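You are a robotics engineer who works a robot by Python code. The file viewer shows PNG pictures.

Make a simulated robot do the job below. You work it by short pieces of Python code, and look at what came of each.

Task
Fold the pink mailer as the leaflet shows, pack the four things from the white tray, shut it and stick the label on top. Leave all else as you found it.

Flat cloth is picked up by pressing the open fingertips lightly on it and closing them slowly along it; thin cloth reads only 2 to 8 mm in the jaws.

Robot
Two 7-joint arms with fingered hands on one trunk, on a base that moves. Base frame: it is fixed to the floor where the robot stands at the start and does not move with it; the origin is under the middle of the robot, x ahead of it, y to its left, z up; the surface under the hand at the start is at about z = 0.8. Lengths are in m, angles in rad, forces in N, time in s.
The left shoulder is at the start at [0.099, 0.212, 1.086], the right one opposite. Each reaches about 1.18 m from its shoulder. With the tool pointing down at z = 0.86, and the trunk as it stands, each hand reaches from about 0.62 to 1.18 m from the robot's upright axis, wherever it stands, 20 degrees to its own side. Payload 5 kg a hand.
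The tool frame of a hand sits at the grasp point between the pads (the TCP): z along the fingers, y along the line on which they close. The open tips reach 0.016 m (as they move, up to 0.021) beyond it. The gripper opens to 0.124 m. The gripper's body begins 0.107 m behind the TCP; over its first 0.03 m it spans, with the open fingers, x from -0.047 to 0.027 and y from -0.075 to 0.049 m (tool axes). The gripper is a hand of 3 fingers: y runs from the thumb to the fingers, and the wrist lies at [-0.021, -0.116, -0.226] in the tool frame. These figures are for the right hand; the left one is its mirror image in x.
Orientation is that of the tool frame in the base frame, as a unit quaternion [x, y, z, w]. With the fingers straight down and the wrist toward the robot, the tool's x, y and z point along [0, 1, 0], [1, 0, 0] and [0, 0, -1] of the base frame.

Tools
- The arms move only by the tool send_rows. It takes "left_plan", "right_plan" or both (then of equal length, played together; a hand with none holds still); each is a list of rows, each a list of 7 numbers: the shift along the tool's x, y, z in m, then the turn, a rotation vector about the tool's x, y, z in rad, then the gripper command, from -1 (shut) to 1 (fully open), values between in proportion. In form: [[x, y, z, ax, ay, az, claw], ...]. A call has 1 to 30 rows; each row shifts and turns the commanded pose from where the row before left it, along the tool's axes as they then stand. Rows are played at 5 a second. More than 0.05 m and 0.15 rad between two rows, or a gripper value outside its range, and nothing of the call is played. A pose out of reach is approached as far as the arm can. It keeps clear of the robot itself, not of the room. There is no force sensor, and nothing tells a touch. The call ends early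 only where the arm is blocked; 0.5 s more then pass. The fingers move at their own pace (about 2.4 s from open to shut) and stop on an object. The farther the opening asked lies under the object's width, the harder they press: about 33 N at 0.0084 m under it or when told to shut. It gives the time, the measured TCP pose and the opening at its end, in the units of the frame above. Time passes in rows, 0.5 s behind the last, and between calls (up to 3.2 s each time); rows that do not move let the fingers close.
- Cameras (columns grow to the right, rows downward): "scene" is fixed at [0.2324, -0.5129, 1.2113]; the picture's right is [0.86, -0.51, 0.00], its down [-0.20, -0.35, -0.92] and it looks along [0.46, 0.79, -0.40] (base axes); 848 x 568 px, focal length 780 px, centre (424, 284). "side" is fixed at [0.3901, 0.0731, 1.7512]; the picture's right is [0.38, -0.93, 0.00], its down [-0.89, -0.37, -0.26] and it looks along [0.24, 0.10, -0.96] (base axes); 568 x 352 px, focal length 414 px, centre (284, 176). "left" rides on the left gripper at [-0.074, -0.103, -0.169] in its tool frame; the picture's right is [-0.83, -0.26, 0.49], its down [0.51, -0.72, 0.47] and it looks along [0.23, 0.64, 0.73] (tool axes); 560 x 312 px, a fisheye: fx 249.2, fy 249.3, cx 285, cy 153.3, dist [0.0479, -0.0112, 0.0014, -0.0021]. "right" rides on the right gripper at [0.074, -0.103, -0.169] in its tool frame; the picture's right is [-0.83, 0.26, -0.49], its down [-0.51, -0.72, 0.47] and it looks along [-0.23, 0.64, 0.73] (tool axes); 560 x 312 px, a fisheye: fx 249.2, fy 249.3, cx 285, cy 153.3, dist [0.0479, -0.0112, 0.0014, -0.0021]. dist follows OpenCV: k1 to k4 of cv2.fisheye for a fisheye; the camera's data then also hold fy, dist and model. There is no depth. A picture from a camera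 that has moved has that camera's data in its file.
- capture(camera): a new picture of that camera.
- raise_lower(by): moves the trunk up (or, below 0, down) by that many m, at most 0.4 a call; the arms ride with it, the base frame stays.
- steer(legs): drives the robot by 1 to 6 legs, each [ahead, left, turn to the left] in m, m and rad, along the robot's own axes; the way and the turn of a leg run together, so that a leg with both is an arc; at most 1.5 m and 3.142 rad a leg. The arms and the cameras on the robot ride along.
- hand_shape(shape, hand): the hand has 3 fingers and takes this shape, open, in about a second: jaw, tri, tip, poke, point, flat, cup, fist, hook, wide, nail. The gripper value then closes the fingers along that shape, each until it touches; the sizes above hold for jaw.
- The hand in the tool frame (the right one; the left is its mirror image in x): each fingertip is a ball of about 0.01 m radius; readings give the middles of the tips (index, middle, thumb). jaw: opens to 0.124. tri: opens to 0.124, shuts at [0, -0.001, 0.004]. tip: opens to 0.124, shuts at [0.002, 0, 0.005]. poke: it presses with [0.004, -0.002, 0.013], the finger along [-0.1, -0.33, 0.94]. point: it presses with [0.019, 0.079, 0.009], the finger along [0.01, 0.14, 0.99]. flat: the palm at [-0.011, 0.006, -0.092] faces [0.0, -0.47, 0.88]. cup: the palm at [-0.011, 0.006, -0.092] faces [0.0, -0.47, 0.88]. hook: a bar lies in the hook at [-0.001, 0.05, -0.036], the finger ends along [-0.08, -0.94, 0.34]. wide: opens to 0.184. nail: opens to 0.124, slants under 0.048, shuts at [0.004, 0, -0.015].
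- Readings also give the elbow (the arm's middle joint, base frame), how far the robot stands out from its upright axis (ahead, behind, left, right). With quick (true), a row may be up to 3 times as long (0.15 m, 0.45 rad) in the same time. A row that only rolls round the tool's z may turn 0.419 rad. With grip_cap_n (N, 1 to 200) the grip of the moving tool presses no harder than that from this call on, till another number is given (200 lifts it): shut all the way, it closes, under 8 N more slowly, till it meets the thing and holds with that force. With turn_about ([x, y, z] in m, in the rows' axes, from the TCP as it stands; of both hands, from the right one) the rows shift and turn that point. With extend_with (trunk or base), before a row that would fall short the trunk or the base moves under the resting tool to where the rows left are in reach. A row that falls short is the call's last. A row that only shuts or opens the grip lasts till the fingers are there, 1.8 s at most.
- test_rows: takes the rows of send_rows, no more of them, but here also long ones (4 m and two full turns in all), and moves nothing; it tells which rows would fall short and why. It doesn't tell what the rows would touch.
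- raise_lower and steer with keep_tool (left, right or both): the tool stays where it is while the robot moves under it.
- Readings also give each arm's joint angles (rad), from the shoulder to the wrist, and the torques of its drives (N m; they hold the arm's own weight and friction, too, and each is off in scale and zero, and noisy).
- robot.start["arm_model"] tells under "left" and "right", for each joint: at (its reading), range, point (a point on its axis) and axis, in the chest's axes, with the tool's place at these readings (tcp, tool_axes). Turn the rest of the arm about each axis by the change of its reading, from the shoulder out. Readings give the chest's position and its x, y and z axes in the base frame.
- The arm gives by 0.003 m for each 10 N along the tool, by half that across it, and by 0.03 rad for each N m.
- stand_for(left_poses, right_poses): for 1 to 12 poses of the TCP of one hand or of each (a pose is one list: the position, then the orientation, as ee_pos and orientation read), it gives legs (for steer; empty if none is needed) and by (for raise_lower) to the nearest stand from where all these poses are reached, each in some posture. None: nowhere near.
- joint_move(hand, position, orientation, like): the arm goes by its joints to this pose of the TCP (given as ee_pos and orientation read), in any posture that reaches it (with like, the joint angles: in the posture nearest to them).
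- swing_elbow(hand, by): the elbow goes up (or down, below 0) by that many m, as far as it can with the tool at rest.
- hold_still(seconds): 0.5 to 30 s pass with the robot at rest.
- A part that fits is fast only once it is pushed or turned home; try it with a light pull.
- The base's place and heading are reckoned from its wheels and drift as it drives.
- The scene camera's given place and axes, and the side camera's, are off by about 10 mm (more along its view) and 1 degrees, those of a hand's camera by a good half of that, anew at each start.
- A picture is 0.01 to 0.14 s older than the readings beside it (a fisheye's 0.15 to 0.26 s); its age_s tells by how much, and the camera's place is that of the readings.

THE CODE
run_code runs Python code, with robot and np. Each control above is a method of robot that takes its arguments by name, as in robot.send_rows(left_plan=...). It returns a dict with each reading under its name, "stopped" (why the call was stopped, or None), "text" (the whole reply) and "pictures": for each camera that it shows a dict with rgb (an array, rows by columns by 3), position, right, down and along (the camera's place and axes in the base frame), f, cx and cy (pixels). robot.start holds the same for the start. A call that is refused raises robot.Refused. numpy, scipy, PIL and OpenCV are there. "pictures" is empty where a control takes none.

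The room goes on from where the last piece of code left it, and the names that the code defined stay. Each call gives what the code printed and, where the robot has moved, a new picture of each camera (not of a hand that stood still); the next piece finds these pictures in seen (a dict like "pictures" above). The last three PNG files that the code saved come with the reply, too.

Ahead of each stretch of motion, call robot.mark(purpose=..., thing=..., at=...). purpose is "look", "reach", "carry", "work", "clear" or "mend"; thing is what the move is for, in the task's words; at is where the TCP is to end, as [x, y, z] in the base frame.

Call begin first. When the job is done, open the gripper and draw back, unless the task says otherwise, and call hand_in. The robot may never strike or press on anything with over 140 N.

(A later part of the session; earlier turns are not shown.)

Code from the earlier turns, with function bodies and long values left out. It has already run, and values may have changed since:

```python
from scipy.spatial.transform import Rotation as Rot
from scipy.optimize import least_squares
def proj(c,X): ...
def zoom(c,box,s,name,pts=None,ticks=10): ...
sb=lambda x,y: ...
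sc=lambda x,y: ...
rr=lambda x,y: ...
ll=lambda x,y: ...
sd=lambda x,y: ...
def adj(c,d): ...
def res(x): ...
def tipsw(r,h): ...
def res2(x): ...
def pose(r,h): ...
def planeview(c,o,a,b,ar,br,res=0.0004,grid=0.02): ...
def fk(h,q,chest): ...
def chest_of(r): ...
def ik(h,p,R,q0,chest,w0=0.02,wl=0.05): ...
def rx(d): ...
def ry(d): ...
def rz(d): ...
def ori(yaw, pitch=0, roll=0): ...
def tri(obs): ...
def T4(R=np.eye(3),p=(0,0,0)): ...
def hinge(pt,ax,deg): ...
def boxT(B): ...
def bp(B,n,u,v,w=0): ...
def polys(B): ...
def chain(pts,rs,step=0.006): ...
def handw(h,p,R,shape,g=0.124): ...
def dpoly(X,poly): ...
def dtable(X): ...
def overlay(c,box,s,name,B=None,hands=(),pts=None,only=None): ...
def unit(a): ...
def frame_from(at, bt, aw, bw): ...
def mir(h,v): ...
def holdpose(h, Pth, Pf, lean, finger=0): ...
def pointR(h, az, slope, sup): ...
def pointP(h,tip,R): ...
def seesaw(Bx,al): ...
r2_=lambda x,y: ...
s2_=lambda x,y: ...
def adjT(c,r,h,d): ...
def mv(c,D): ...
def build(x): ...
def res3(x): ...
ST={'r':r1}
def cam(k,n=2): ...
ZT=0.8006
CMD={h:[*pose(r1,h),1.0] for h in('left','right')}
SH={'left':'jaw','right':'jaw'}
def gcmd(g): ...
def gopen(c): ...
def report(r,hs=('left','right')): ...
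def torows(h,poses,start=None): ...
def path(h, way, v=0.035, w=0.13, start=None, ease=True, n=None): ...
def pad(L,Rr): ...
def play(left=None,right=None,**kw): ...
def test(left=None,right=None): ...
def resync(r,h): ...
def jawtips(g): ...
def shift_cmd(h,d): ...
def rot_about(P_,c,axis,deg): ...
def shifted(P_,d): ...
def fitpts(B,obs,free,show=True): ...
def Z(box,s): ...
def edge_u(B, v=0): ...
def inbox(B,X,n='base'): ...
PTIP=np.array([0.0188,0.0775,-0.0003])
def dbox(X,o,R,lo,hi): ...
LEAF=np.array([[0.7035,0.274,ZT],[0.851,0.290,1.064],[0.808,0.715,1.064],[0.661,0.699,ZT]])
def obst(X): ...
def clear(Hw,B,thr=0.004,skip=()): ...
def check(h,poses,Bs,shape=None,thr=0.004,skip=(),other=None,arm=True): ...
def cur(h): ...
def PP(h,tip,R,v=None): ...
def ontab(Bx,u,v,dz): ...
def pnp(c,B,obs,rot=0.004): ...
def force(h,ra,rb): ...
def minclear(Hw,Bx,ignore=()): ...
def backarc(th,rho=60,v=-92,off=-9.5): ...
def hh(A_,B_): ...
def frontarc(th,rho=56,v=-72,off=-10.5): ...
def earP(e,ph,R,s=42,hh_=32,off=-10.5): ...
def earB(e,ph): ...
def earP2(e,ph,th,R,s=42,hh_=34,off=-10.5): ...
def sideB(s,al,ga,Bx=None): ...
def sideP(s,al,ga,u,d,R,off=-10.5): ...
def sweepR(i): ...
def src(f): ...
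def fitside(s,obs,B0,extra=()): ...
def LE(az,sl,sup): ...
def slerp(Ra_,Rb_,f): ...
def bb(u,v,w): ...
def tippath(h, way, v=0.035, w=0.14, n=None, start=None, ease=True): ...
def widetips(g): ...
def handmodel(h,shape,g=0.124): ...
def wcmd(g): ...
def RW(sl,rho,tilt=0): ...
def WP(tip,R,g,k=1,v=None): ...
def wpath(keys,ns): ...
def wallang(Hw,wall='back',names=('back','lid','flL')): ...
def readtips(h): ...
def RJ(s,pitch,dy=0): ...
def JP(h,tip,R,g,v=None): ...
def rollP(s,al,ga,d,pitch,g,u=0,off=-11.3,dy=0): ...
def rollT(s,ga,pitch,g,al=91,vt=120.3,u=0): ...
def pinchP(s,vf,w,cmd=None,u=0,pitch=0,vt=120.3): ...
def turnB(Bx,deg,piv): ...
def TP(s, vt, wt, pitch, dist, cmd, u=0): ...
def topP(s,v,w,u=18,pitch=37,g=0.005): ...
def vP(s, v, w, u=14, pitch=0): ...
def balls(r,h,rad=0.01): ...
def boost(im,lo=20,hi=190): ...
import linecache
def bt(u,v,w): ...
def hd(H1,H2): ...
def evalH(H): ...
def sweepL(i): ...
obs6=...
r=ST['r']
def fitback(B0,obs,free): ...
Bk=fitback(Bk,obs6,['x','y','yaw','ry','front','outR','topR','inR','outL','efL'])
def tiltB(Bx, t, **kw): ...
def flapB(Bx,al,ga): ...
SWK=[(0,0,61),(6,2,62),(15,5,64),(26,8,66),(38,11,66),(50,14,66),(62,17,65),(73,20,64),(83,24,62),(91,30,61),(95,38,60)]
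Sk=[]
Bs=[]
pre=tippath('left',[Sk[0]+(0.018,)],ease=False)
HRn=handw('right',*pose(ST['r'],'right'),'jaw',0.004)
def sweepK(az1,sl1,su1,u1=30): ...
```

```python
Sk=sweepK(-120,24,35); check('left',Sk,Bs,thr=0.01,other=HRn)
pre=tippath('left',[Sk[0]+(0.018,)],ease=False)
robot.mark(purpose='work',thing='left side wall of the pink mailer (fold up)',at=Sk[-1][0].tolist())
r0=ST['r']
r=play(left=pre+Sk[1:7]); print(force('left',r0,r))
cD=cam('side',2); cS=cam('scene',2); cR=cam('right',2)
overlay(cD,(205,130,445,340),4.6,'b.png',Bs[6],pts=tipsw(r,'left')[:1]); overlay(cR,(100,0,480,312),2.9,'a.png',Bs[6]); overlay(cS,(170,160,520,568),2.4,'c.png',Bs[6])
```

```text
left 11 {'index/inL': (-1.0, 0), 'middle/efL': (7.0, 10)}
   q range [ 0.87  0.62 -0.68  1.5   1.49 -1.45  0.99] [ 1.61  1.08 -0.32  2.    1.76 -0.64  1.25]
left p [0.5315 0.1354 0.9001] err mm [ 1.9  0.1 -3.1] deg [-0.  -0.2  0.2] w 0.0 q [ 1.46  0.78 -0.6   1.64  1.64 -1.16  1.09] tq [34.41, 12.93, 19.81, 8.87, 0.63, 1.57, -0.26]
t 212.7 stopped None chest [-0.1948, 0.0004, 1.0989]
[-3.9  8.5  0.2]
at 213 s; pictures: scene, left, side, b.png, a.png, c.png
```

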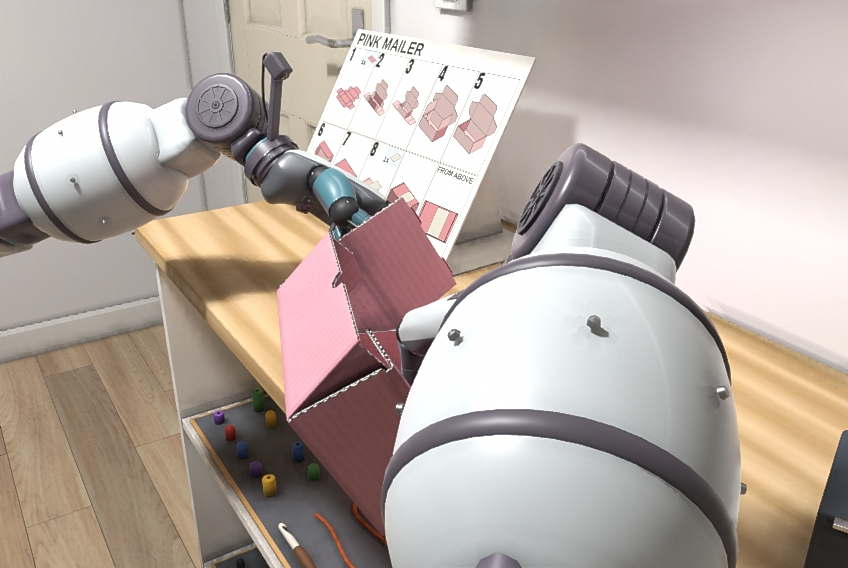

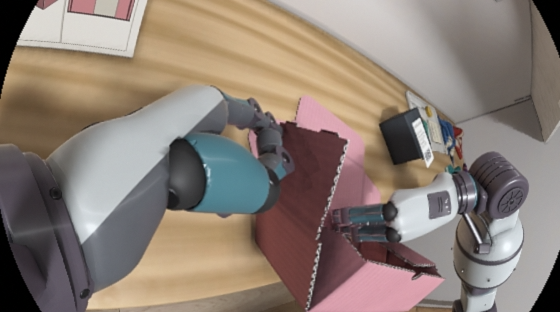

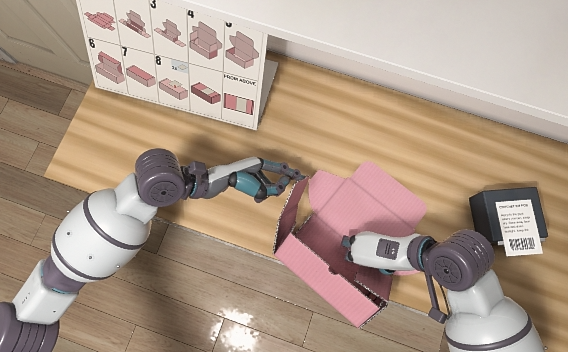

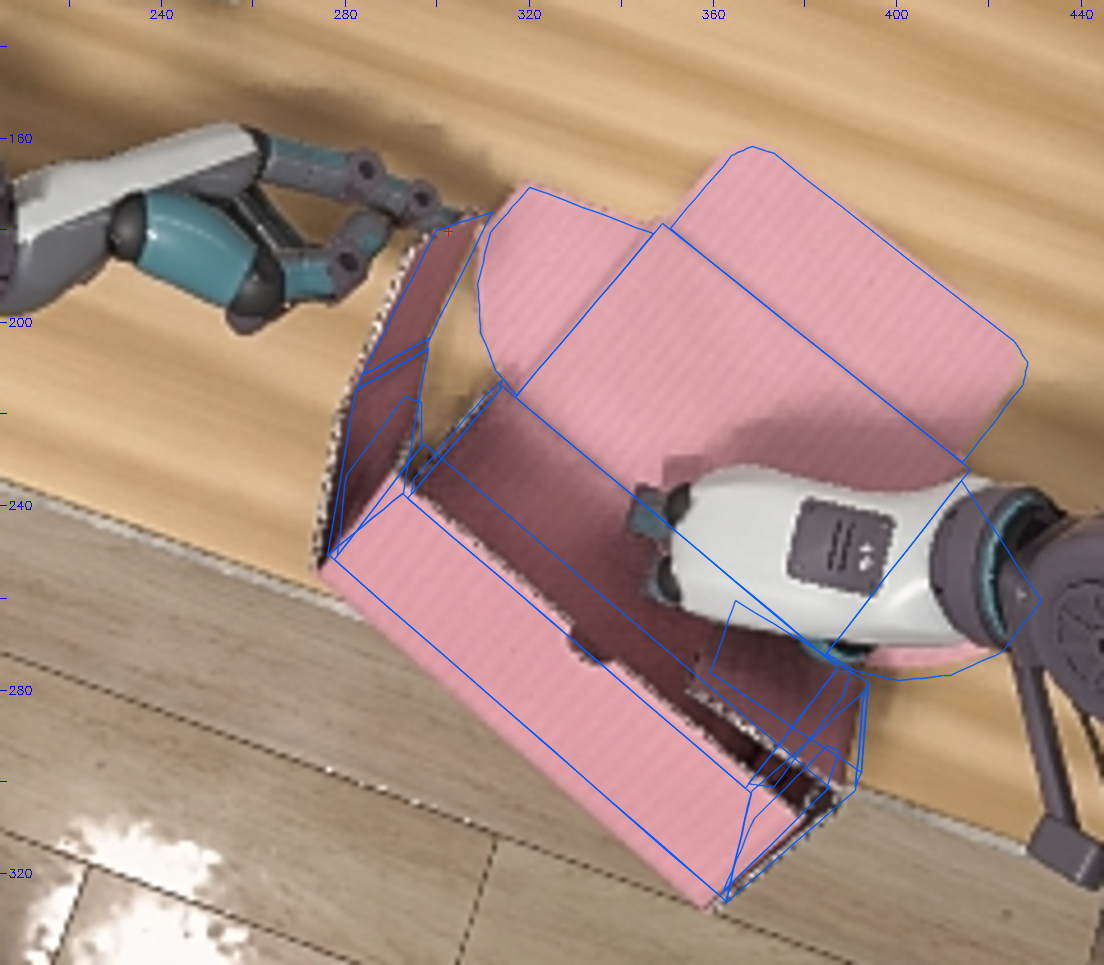

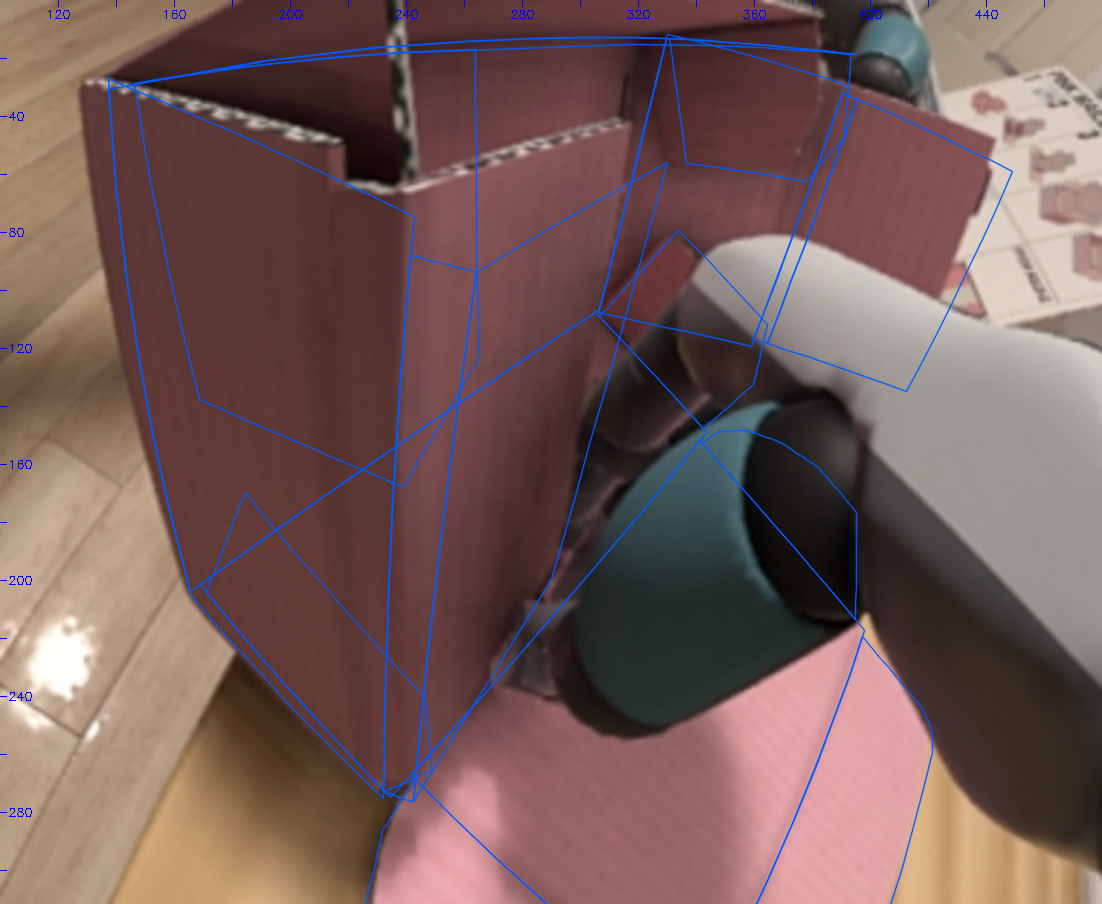

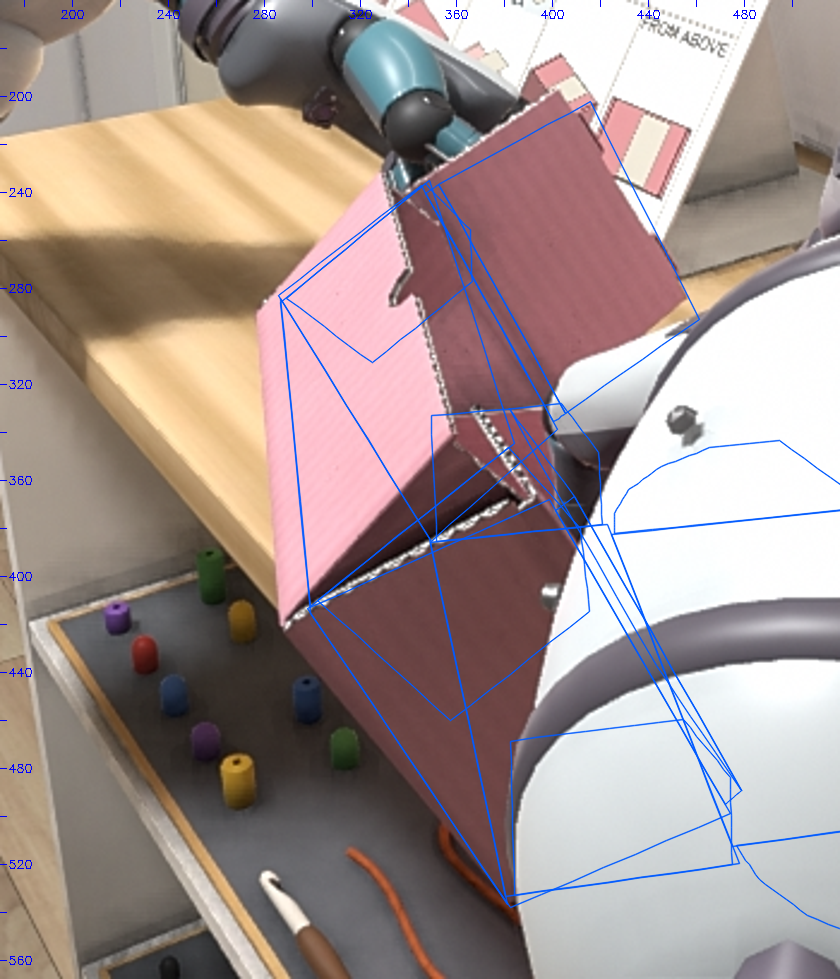

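```python
Bk60=dict(tiltB(Bk,60),front=75,efL=90)
ext=[(72,20,-107,24,28),(82,24,-112,24,31),(90,31,-118,24,36),(93,42,-124,24,44),(94,54,-129,24,52),(94,66,-134,24,60),(94,76,-138,24,66)]
Bs2=[flapB(Bk60,a,g) for a,g,*_ in ext]
Sk2=[PP('left',bp(Bx,'inL',28,188.5+54,-10.5),pointR('left',*e[2:])) for Bx,e in zip(Bs2,ext)]
check('left',Sk2,Bs2,thr=0.012,other=HRn)
print([clear(HRn,Bx,0.02,skip=('lid','back','inR','flR','base')) for Bx in Bs2[-3:]])
print(np.round(np.array(torows('left',Sk2)),3)); test(left=Sk2)
```

```text
left 7 {'index/inL': (-1.0, 0), 'middle/topL': (7.3, 6), 'middle/inL': (7.2, 6)}
   q range [ 1.52  0.52 -0.96  1.28  1.73 -1.78  1.  ] [ 1.88  0.73 -0.62  1.58  1.87 -1.28  1.23]
[{'index/table': 2.1, 'middle/table': 2.4, 'thumb/table': 1.9}, {'index/table': 2.1, 'middle/table': 2.4, 'middle/inL': 14.5, 'thumb/table': 1.9}, {'index/table': 2.1, 'middle/table': 2.4, 'middle/inL': 13.6, 'thumb/table': 1.9}]
[[-0.015 -0.012  0.008  0.118  0.066  0.034  1.   ]
 [-0.014 -0.001  0.018  0.07   0.036 -0.021  1.   ]
 [-0.012 -0.003  0.017  0.08   0.046 -0.05   1.   ]
 [-0.01  -0.004  0.011  0.075  0.047 -0.103  1.   ]
 [-0.007 -0.003  0.009  0.055  0.044 -0.111  1.   ]
 [-0.005 -0.003  0.007  0.046  0.051 -0.112  1.   ]
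 [-0.002 -0.002  0.006  0.03   0.045 -0.084  1.   ]]
every row is in reach
left fingertips at the last pose, as now bent (base frame): [[0.539, 0.019, 0.879], [0.537, 0.098, 0.962], [0.549, 0.041, 0.924]]
at 213 s; pictures: scene, side
```

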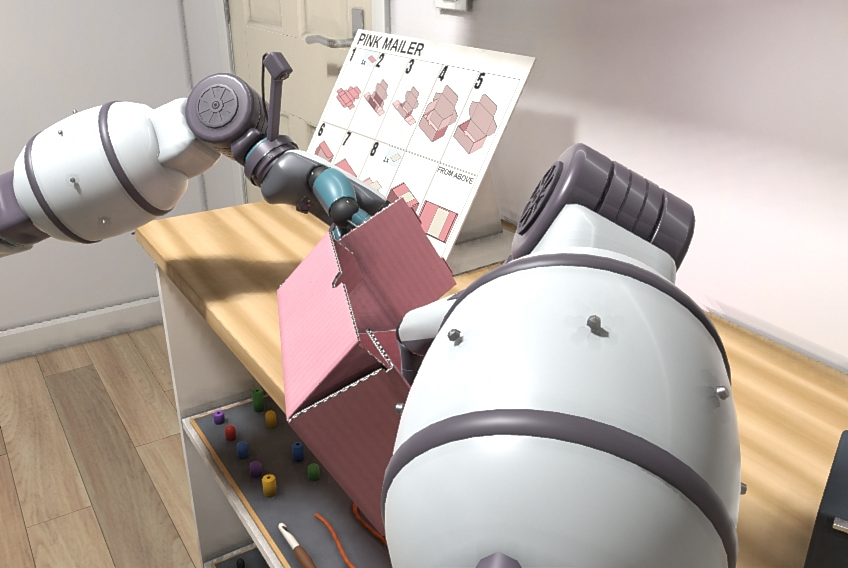

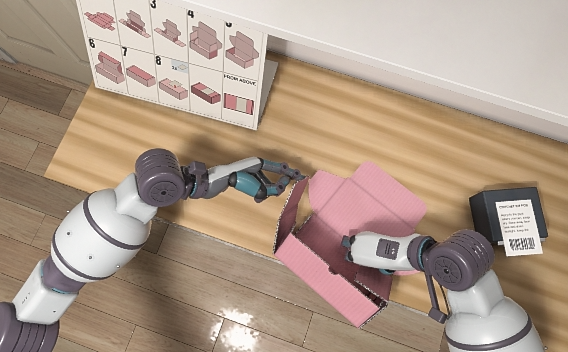

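```python
q=np.array(ST['r']['left_joint angles']); ch=chest_of(ST['r']); ok=True
for P_ in Sk2[:6]:
    q,ep,er,pts=ik('left',P_[0],P_[1],q,ch,w0=0.05,wl=0.02)
    d=dpoly(np.array([pts[5],pts[6],pts[5]+unit(pts[3]-pts[5])*0.18]),LEAF); print(np.round(pts[5],3),np.round(d,3)); ok&=d.min()>0.11
print(LEAF)
if ok:
    r=play(left=Sk2[:6]); print(force('left',r0,r))
    cD=cam('side',2); cS=cam('scene',2); cR=cam('right',2)
    overlay(cD,(205,130,445,340),4.6,'b.png',Bs2[5],pts=tipsw(r,'left')[:1]); overlay(cR,(100,0,480,312),2.9,'a.png',Bs2[5]); overlay(cS,(170,160,520,568),2.4,'c.png',Bs2[5])
```

```text
[0.506 0.347 1.036] [0.281 0.26  0.377]
[0.523 0.323 1.045] [0.272 0.255 0.366]
[0.541 0.298 1.056] [0.264 0.25  0.356]
[0.56  0.274 1.071] [0.257 0.248 0.349]
[0.576 0.252 1.084] [0.252 0.249 0.344]
[0.591 0.229 1.095] [0.248 0.25  0.339]
[[0.7035 0.274  0.8006]
 [0.851  0.29   1.064 ]
 [0.808  0.715  1.064 ]
 [0.661  0.699  0.8006]]
left p [0.499  0.0493 0.9383] err mm [ 0.2 -0.  -2.4] deg [-0.1 -0.4  0.4] w 0.0 q [ 1.8   0.52 -0.84  1.32  1.81 -1.74  1.2 ] tq [43.17, 1.82, 18.59, 8.22, 1.15, 0.24, -0.35]
t 214.4 stopped None chest [-0.1955, 0.0018, 1.0991]
[ 4.3  2.7 -3.1]
at 215 s; pictures: scene, left, side, b.png, a.png, c.png
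```

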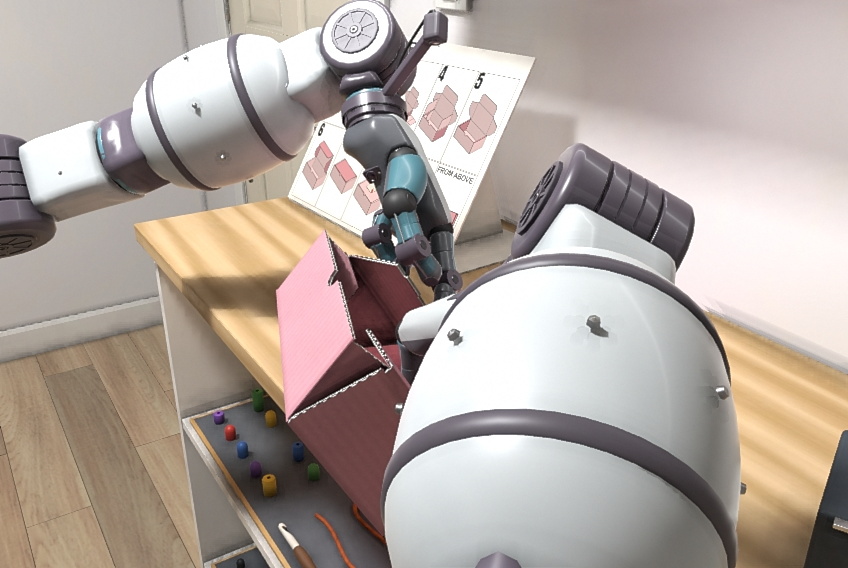

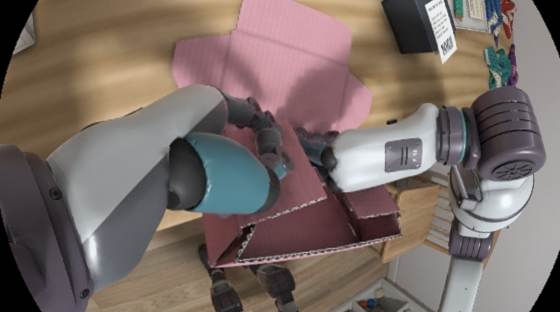

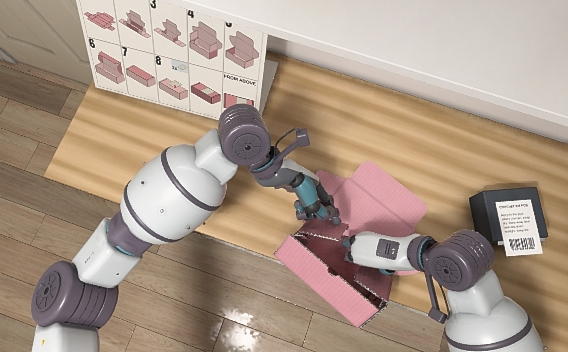

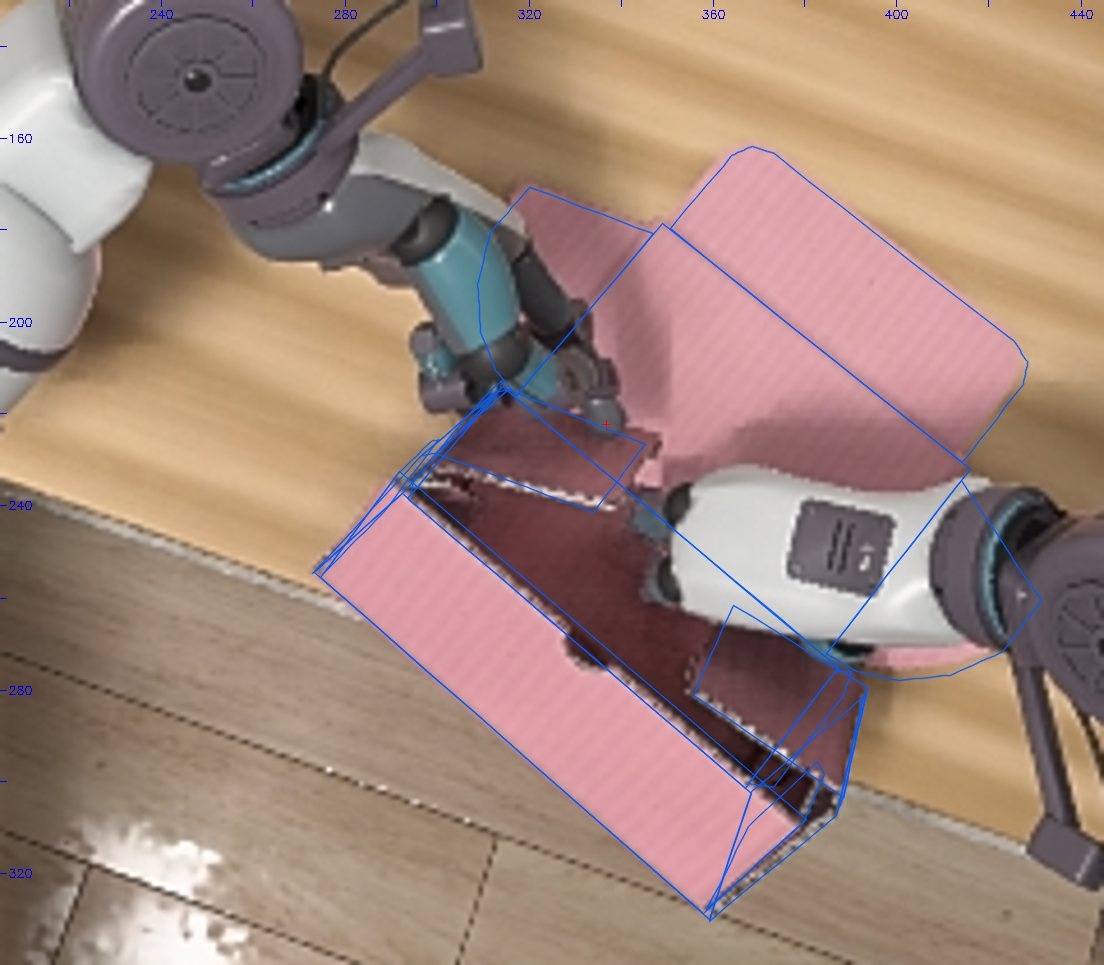

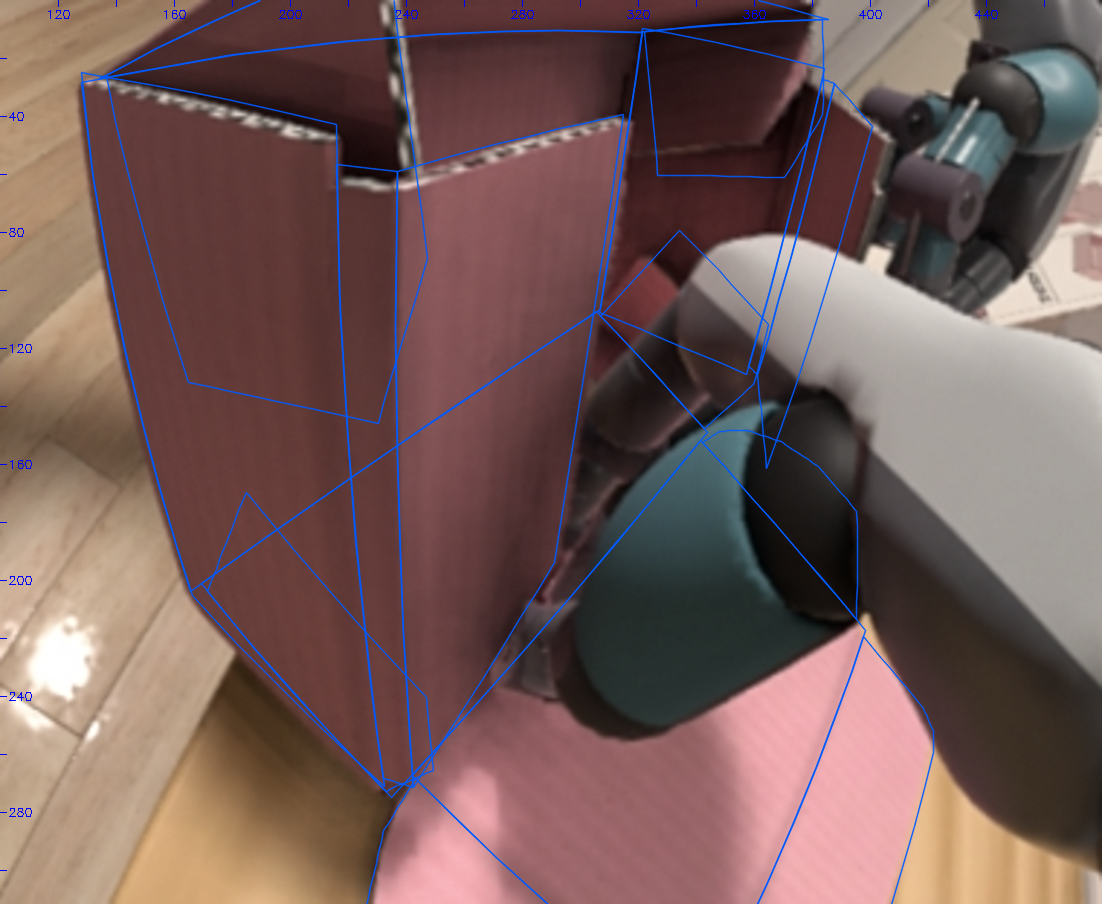

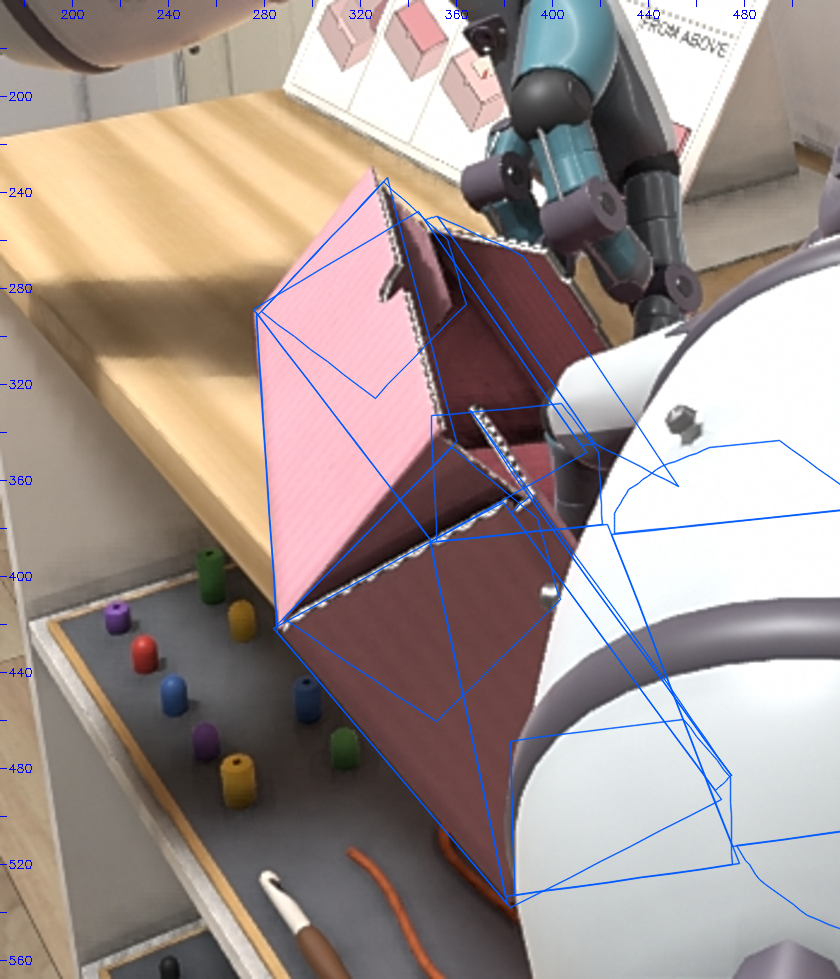

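```python
Bk60=dict(Bk60,front=72,efL=90)
def flapPinch(Bx,beta,g,u=-28,d=40,back=0,cmd=None):
    T=boxT(Bx)['inL']; U,D,N=T[:3,0],T[:3,1],T[:3,2]   # U along the crease, D toward the free end, N the inner normal
    z=np.cos(np.radians(beta))*U-np.sin(np.radians(beta))*D; R=np.c_[np.cross(N,z),N,z]
    c=bp(Bx,'inL',u,188.5+d,0); return (c-R@np.array([0.003,0,0.0045])-z*back,R,gcmd(g) if cmd is None else cmd)
Br=flapB(Bk60,48,32)
PG=flapPinch(Br,42,0.04); SO=flapPinch(Br,42,0.124,back=0.06)
Rc=CMD['left'][1]; print('turn',np.degrees(Rot.from_matrix(Rc.T@PG[1]).magnitude()),PG[1][:,2],PG[1][:,1],PG[0])
def ftip(al,ga,u,off=-10.5,d=54): return bp(flapB(Bk60,al,ga),'inL',u,188.5+d,off)
W=[PP('left',ftip(86,48,24),slerp(Rc,PG[1],0.1),0.025),PP('left',ftip(68,38,14),slerp(Rc,PG[1],0.22),0.028),PP('left',ftip(48,32,-5,-16),slerp(Rc,PG[1],0.35),0.03),PP('left',ftip(48,32,-50,-25,d=80),slerp(Rc,PG[1],0.65),0.03)]
La=tippath('left',W,ease=False)
La+=path('left',[SO],start=La[-1],v=0.03)
print(len(La))
def flapfor(P_):
    t=P_[0]+P_[1]@mir('left',PTIP)
    for al,ga in zip(np.linspace(48,96,25),np.interp(np.linspace(48,96,25),[48,68,86,96],[32,38,48,64])):
        Bx=flapB(Bk60,al,ga); q=inbox(Bx,t,'inL')
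        if q[2]<-10 or q[0]<-65 or q[1]>270: return Bx
    return Bx
check('left',La,[flapfor(P_) for P_ in La],thr=0.01,other=HRn)
check('left',[SO,flapPinch(Br,42,0.05,back=0.03),PG],Br,shape='jaw',thr=0.015,other=HRn)
```

```text
turn 119.8339002486493 [-0.2259 -0.046  -0.9731] [-0.1742 -0.9809  0.0868] [0.5505 0.1416 0.9344]
17
left 17 {'index/inL': (-0.8, 2)}
   q range [ 1.84  0.5  -1.17  0.8   1.83 -1.89 -1.04] [ 2.15  0.59 -0.86  1.24  2.1  -1.76  1.01]
left 3 {}
   q range [ 1.94  0.41 -0.87  0.99  1.8  -1.93 -0.99] [ 2.    0.48 -0.78  1.09  1.86 -1.83 -0.97]
at 215 s; pictures: none, as the robot has not moved
```

```python
print([j['range'] for j in robot.start['arm_model']['left']['joints']] if 'joints' in robot.start['arm_model']['left'] else robot.start['arm_model']['left'].keys())
BETA=38
def carryB(B0,f,tgt):
    # back edge of the base stays on the table
    e0=bp(B0,'base',61.3,0); e1=np.array([tgt[0],tgt[1],ZT+0.0012])+rz(tgt[2])@np.array([0.0613,0,0])
    ft=np.clip(f/0.8,0,1); ft=ft*ft*(3-2*ft); fr=np.clip((f-0.1)/0.9,0,1)
    e=e0+(e1-e0)*ft; yaw=B0['yaw']+(tgt[2]-B0['yaw'])*ft; t=B0['ry']*(1-fr)
    o=e-rz(yaw)@ry(t)@np.array([0.0613,0,0]); return dict(B0,x=o[0],y=o[1],z=o[2],yaw=yaw,ry=t)
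TG=(0.53,0.0,2.5)
PG=flapPinch(Br,BETA,0.04); SO=flapPinch(Br,BETA,0.124,back=0.06)
W=[PP('left',ftip(86,48,24),slerp(Rc,PG[1],0.1),0.025),PP('left',ftip(68,38,14),slerp(Rc,PG[1],0.25),0.028),PP('left',ftip(48,32,-5,-16),slerp(Rc,PG[1],0.4),0.03),PP('left',ftip(48,32,-50,-25,d=80),slerp(Rc,PG[1],0.7),0.03)]
La=tippath('left',W,ease=False,w=0.148); La+=path('left',[SO],start=La[-1],v=0.03,w=0.148)
Bc=[carryB(Br,f,TG) for f in np.linspace(0,1,13)]
Lc=[flapPinch(Bx,BETA,0.0) for Bx in Bc]
print(len(La)); check('left',La,[flapfor(P_) for P_ in La],thr=0.01,other=HRn); check('left',Lc,Bc,shape='jaw',thr=0.012,skip=('inL',))
print(robot.test_rows(left_plan=torows('left',La[1::2]+[SO,PG]+Lc[1:]))['text'])
print([round(float(min(dpoly(np.concatenate(list(polys(Bx).values())),LEAF))),3) for Bx in Bc[::3]],[round(float(obst(np.concatenate(list(polys(Bx).values())))['disp'].min()),3) for Bx in Bc[::3]])
```

```text
dict_keys(['at', 'range', 'point', 'axis', 'slides', 'tcp', 'tool_axes'])
17
left 17 {'index/inL': (0.4, 0)}
   q range [ 1.84  0.52 -1.12  0.84  1.82 -1.85 -1.03] [ 2.12  0.59 -0.86  1.25  2.05 -1.72  1.02]
left 13 {}
   q range [ 1.32  0.47 -0.8   1.15  1.13 -1.83 -0.99] [ 1.89  0.97 -0.62  2.13  1.8  -0.77 -0.85]
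every row is in reach
left fingertips at the last pose, as now bent (base frame): [[0.482, 0.087, 0.899], [0.444, 0.183, 0.951], [0.452, 0.128, 0.909]]
[0.182, 0.162, 0.132, 0.125, 0.152] [0.098, 0.103, 0.092, 0.105, 0.121]
at 215 s; pictures: scene, side
```

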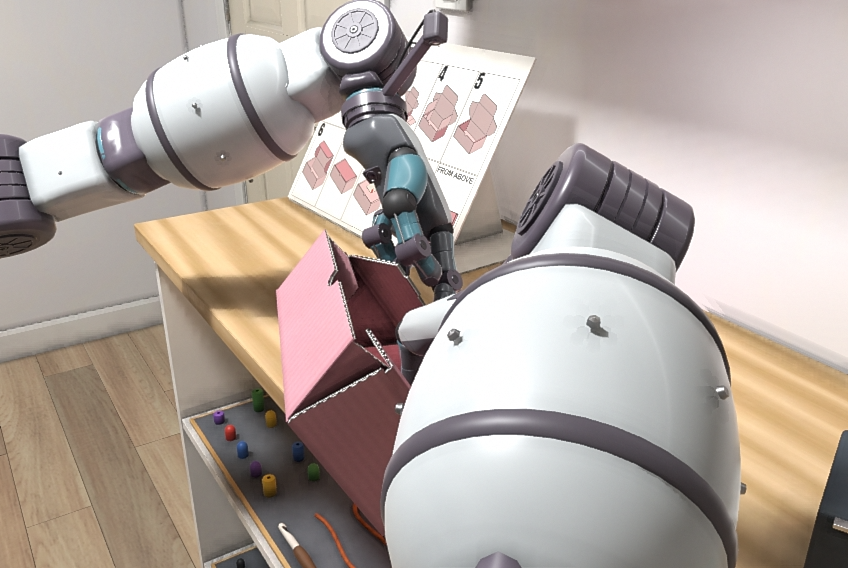

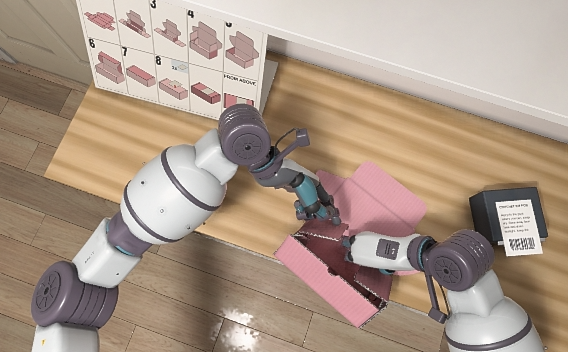

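```python
robot.mark(purpose='mend',thing='pink mailer (take it by the left flap to stand it up)',at=PG[0].tolist())
r=play(left=La)
r=robot.hand_shape(shape='jaw',hand='left'); SH['left']='jaw'; report(r,['left'])
cD=cam('side',3); cS=cam('scene',3); cR=cam('right',3); cL=cam('left',3)
overlay(cL,(120,20,520,312),2.7,'b.png',Br); overlay(cR,(100,0,480,312),2.9,'a.png',Br); overlay(cS,(200,160,520,480),3.2,'c.png',Br)
```

```text
left p [0.5608 0.1451 0.9916] err mm [ 1.2 -0.  -1.8] deg [-0.   0.2 -0.1] w 0.0 q [ 2.    0.47 -0.84  1.08  1.85 -1.85 -0.99] tq [46.67, 0.66, 17.03, 7.2, 1.0, 0.28, -0.04]
t 218.9 stopped None chest [-0.1949, 0.0009, 1.0983]
left p [0.5604 0.1449 0.9909] err mm [ 0.8 -0.2 -2.5] deg [-0.   0.2 -0.1] w 0.117 q [ 2.    0.47 -0.84  1.08  1.85 -1.85 -0.99] tq [46.6, 0.55, 16.95, 7.14, 0.98, 0.35, 0.01]
t 219.8 stopped None chest [-0.195, 0.001, 1.0983]
at 220 s; pictures: scene, left, side, b.png, a.png, c.png
```

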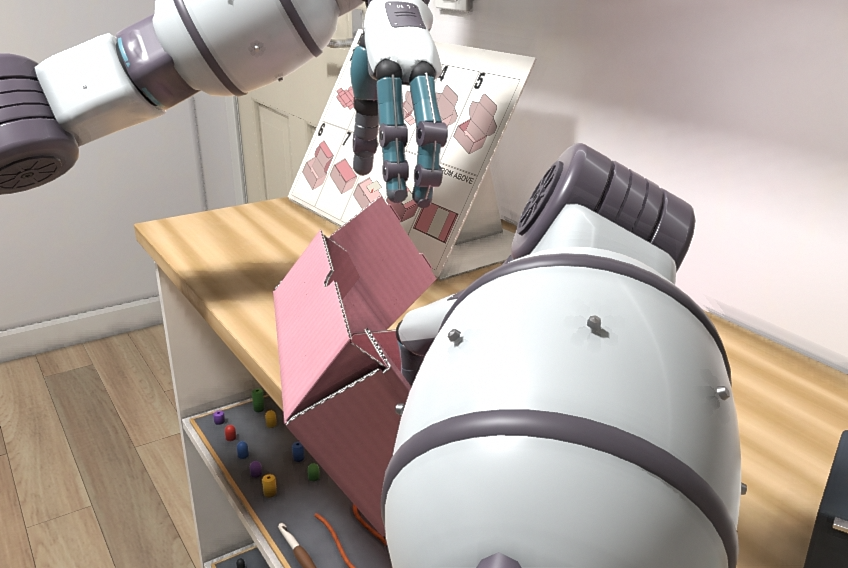

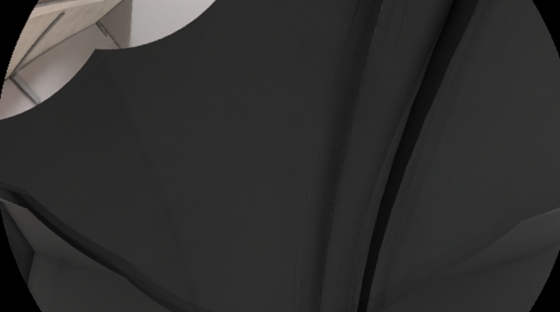

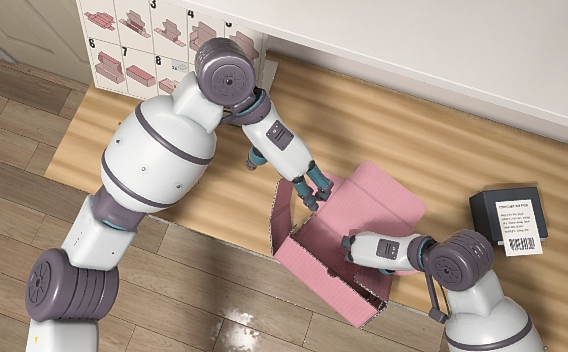

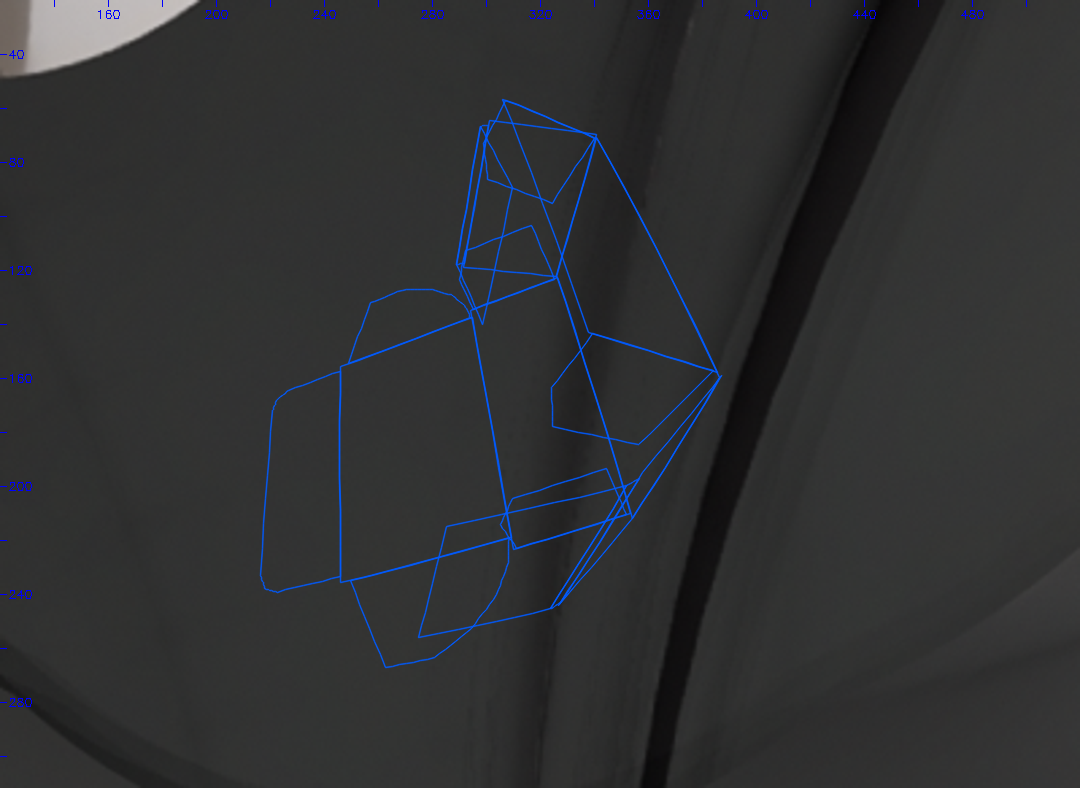

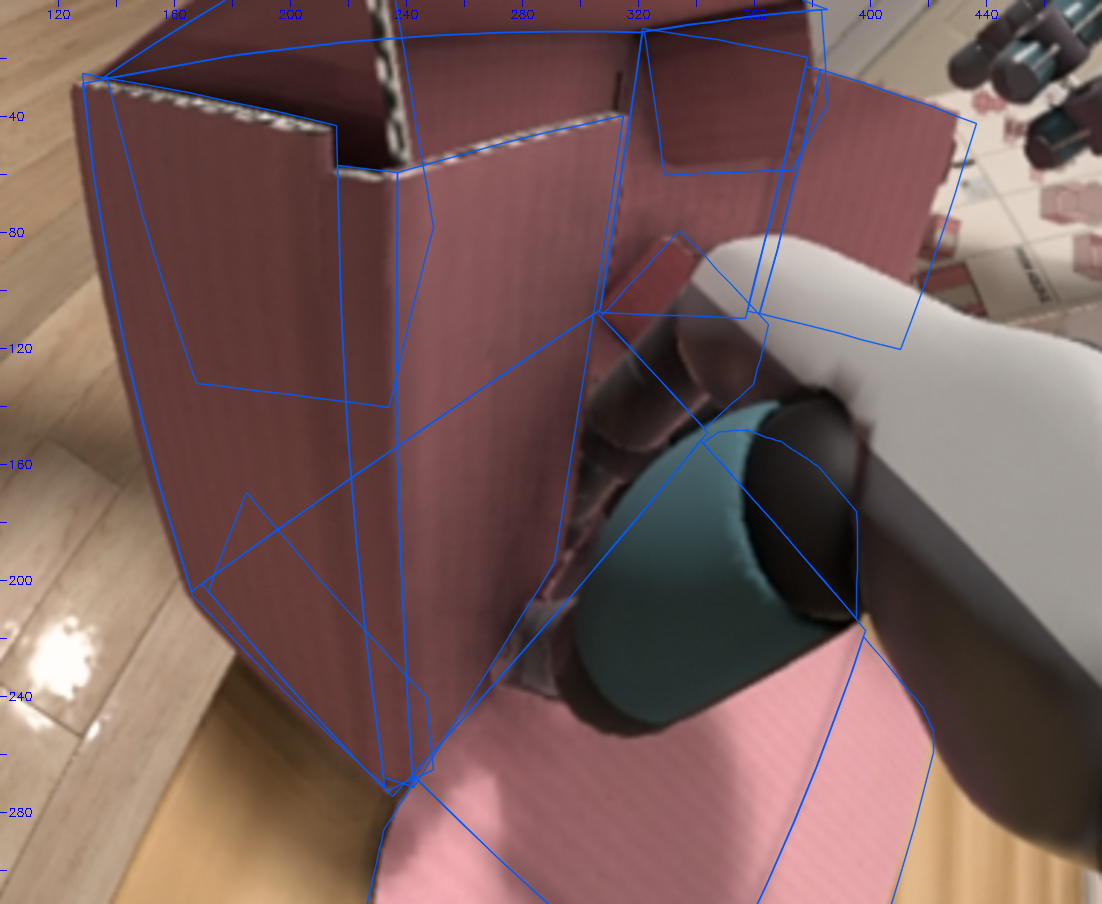

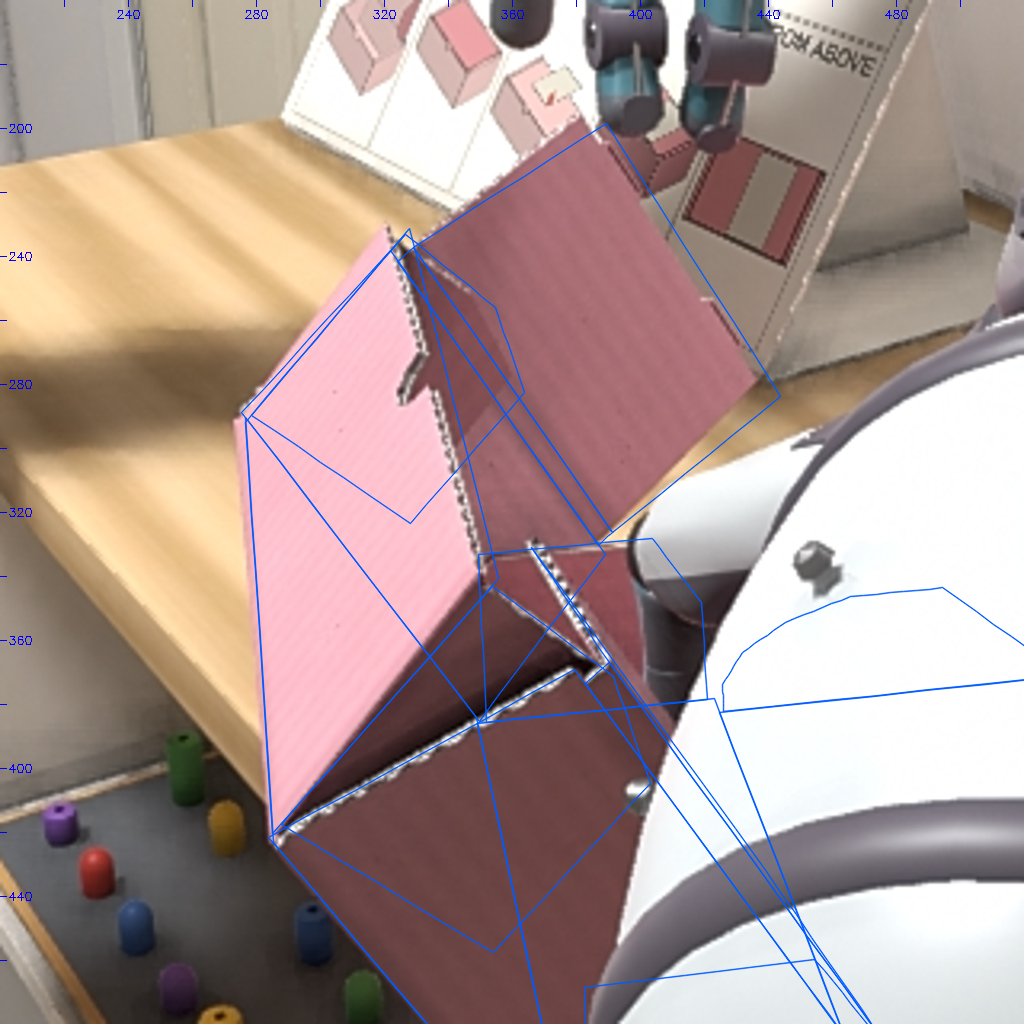

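```python
za=Z((100,0),2.9); zs=Z((200,160),3.2)
zoom(cD,(255,160,400,335),6,'b.png')
obs7=[(cS,'inL',(-55.5,258.5),zs(580,117)),(cS,'inL',(55.5,258.5),zs(757,378)),(cS,'inL',(59,188.5),zs(612,525)),(cS,'front',(-134.5,105),zs(388,228)),(cS,'front',(-61.3,105),zs(236,422)),(cS,'front',(-134.5,-105),zs(480,567)),(cS,'outR',(-63,-108.5),zs(275,843)),(cS,'outR',(-63,-182),zs(573,672)),(cS,'inR',(-55.5,-258.5),zs(532,540)),(cS,'inR',(-59,-188.5),zs(607,665)),
(cR,'inL',(-55.5,258.5),za(958,117)),(cR,'outR',(-63,-108.5),za(73,88)),(cR,'outR',(-63,-182),za(333,130)),(cR,'inR',(-59,-188.5),za(398,180)),(cR,'inR',(-55.5,-258.5),za(622,115)),(cR,'outR',(63,-108.5),za(190,583)),
(cD,'flL',(224,160.5),obs6[0][3]),(cD,'lid',(253.5,96.7),obs6[1][3])]
Br=fitback(Br,obs7,['x','y','yaw','ry','front','outR','topR','inR','outL','inL'])
overlay(cD,(255,160,400,335),6,'b.png',Br)
```

```text
{'x': 0.4289, 'y': 0.0049, 'yaw': -18.0, 'ry': 59.8, 'front': 68.5, 'outR': 84.0, 'topR': 28.4, 'inR': 75.3, 'outL': 50.6, 'inL': -1.1} res [0.9 1.7 2.1 2.2 1.  1.  1.4 1.4 1.8 1.3 2.7 4.  0.2 1.8 0.9 5.4 1.5 0.6]
at 220 s; pictures: b.png
```

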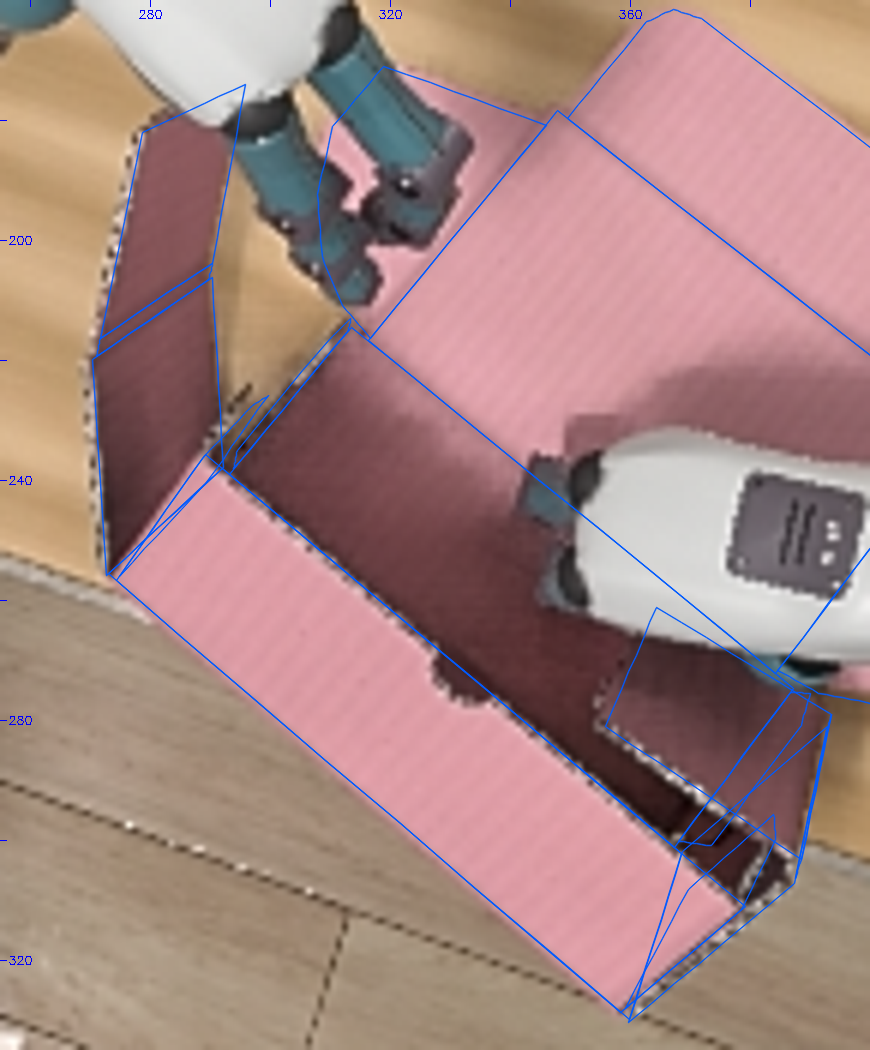

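```python
def camfore(h,poses):
    q=np.array(ST['r'][h+'_joint angles']); ch=chest_of(ST['r']); out=[]
    for P_ in poses:
        q,ep,er,pts=ik(h,P_[0],P_[1],q,ch,w0=0.05,wl=0.02); d=unit(pts[3]-pts[5])
        c=P_[0]+P_[1]@mir(h,np.array([0.074,-0.103,-0.169])); s=np.dot(c-pts[5],d)
        out.append(round(float(np.linalg.norm(c-pts[5]-d*max(s,0))*1000)))
    return out
print('now',camfore('left',[CMD['left']]))
for be in (38,22,10,0):
    Bc=[carryB(Br,f,TG) for f in np.linspace(0,1,13)]
    Lc=[flapPinch(Bx,be,0.0,u=-33) for Bx in Bc]; print(be,camfore('left',Lc),np.round(Lc[-1][1][:,2],2))
    check('left',Lc,Bc,shape='jaw',thr=0.015,skip=('inL',))
```

```text
now [35]
38 [62, 63, 67, 74, 81, 88, 95, 100, 105, 108, 110, 111, 112] [ 0.8  -0.22 -0.56]
left 13 {}
   q range [ 1.18  0.59 -0.79  1.27  1.31 -1.61 -0.92] [ 1.84  1.02 -0.54  2.12  1.89 -0.5  -0.79]
22 [74, 75, 80, 86, 93, 99, 104, 108, 110, 111, 112, 112, 112] [ 0.93 -0.11 -0.34]
left 13 {}
   q range [ 0.97  0.68 -0.72  1.5   0.84 -1.43 -0.86] [ 1.75  0.93 -0.41  2.19  1.74 -0.38 -0.7 ]
10 [83, 84, 89, 95, 100, 105, 108, 110, 111, 112, 112, 112, 112] [ 0.99 -0.03 -0.16]
left 13 {}
   q range [ 0.84  0.73 -0.67  1.66  0.56 -1.3  -0.88] [ 1.66  0.88 -0.32  2.2   1.61 -0.29 -0.68]
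0 [90, 91, 95, 100, 105, 108, 110, 111, 111, 112, 112, 112, 112] [1.   0.04 0.  ]
left 13 {}
   q range [ 0.76  0.66 -0.61  1.78  0.4  -1.19 -0.89] [ 1.58  0.85 -0.28  2.2   1.48 -0.19 -0.72]
at 220 s; pictures: none, as the robot has not moved
```

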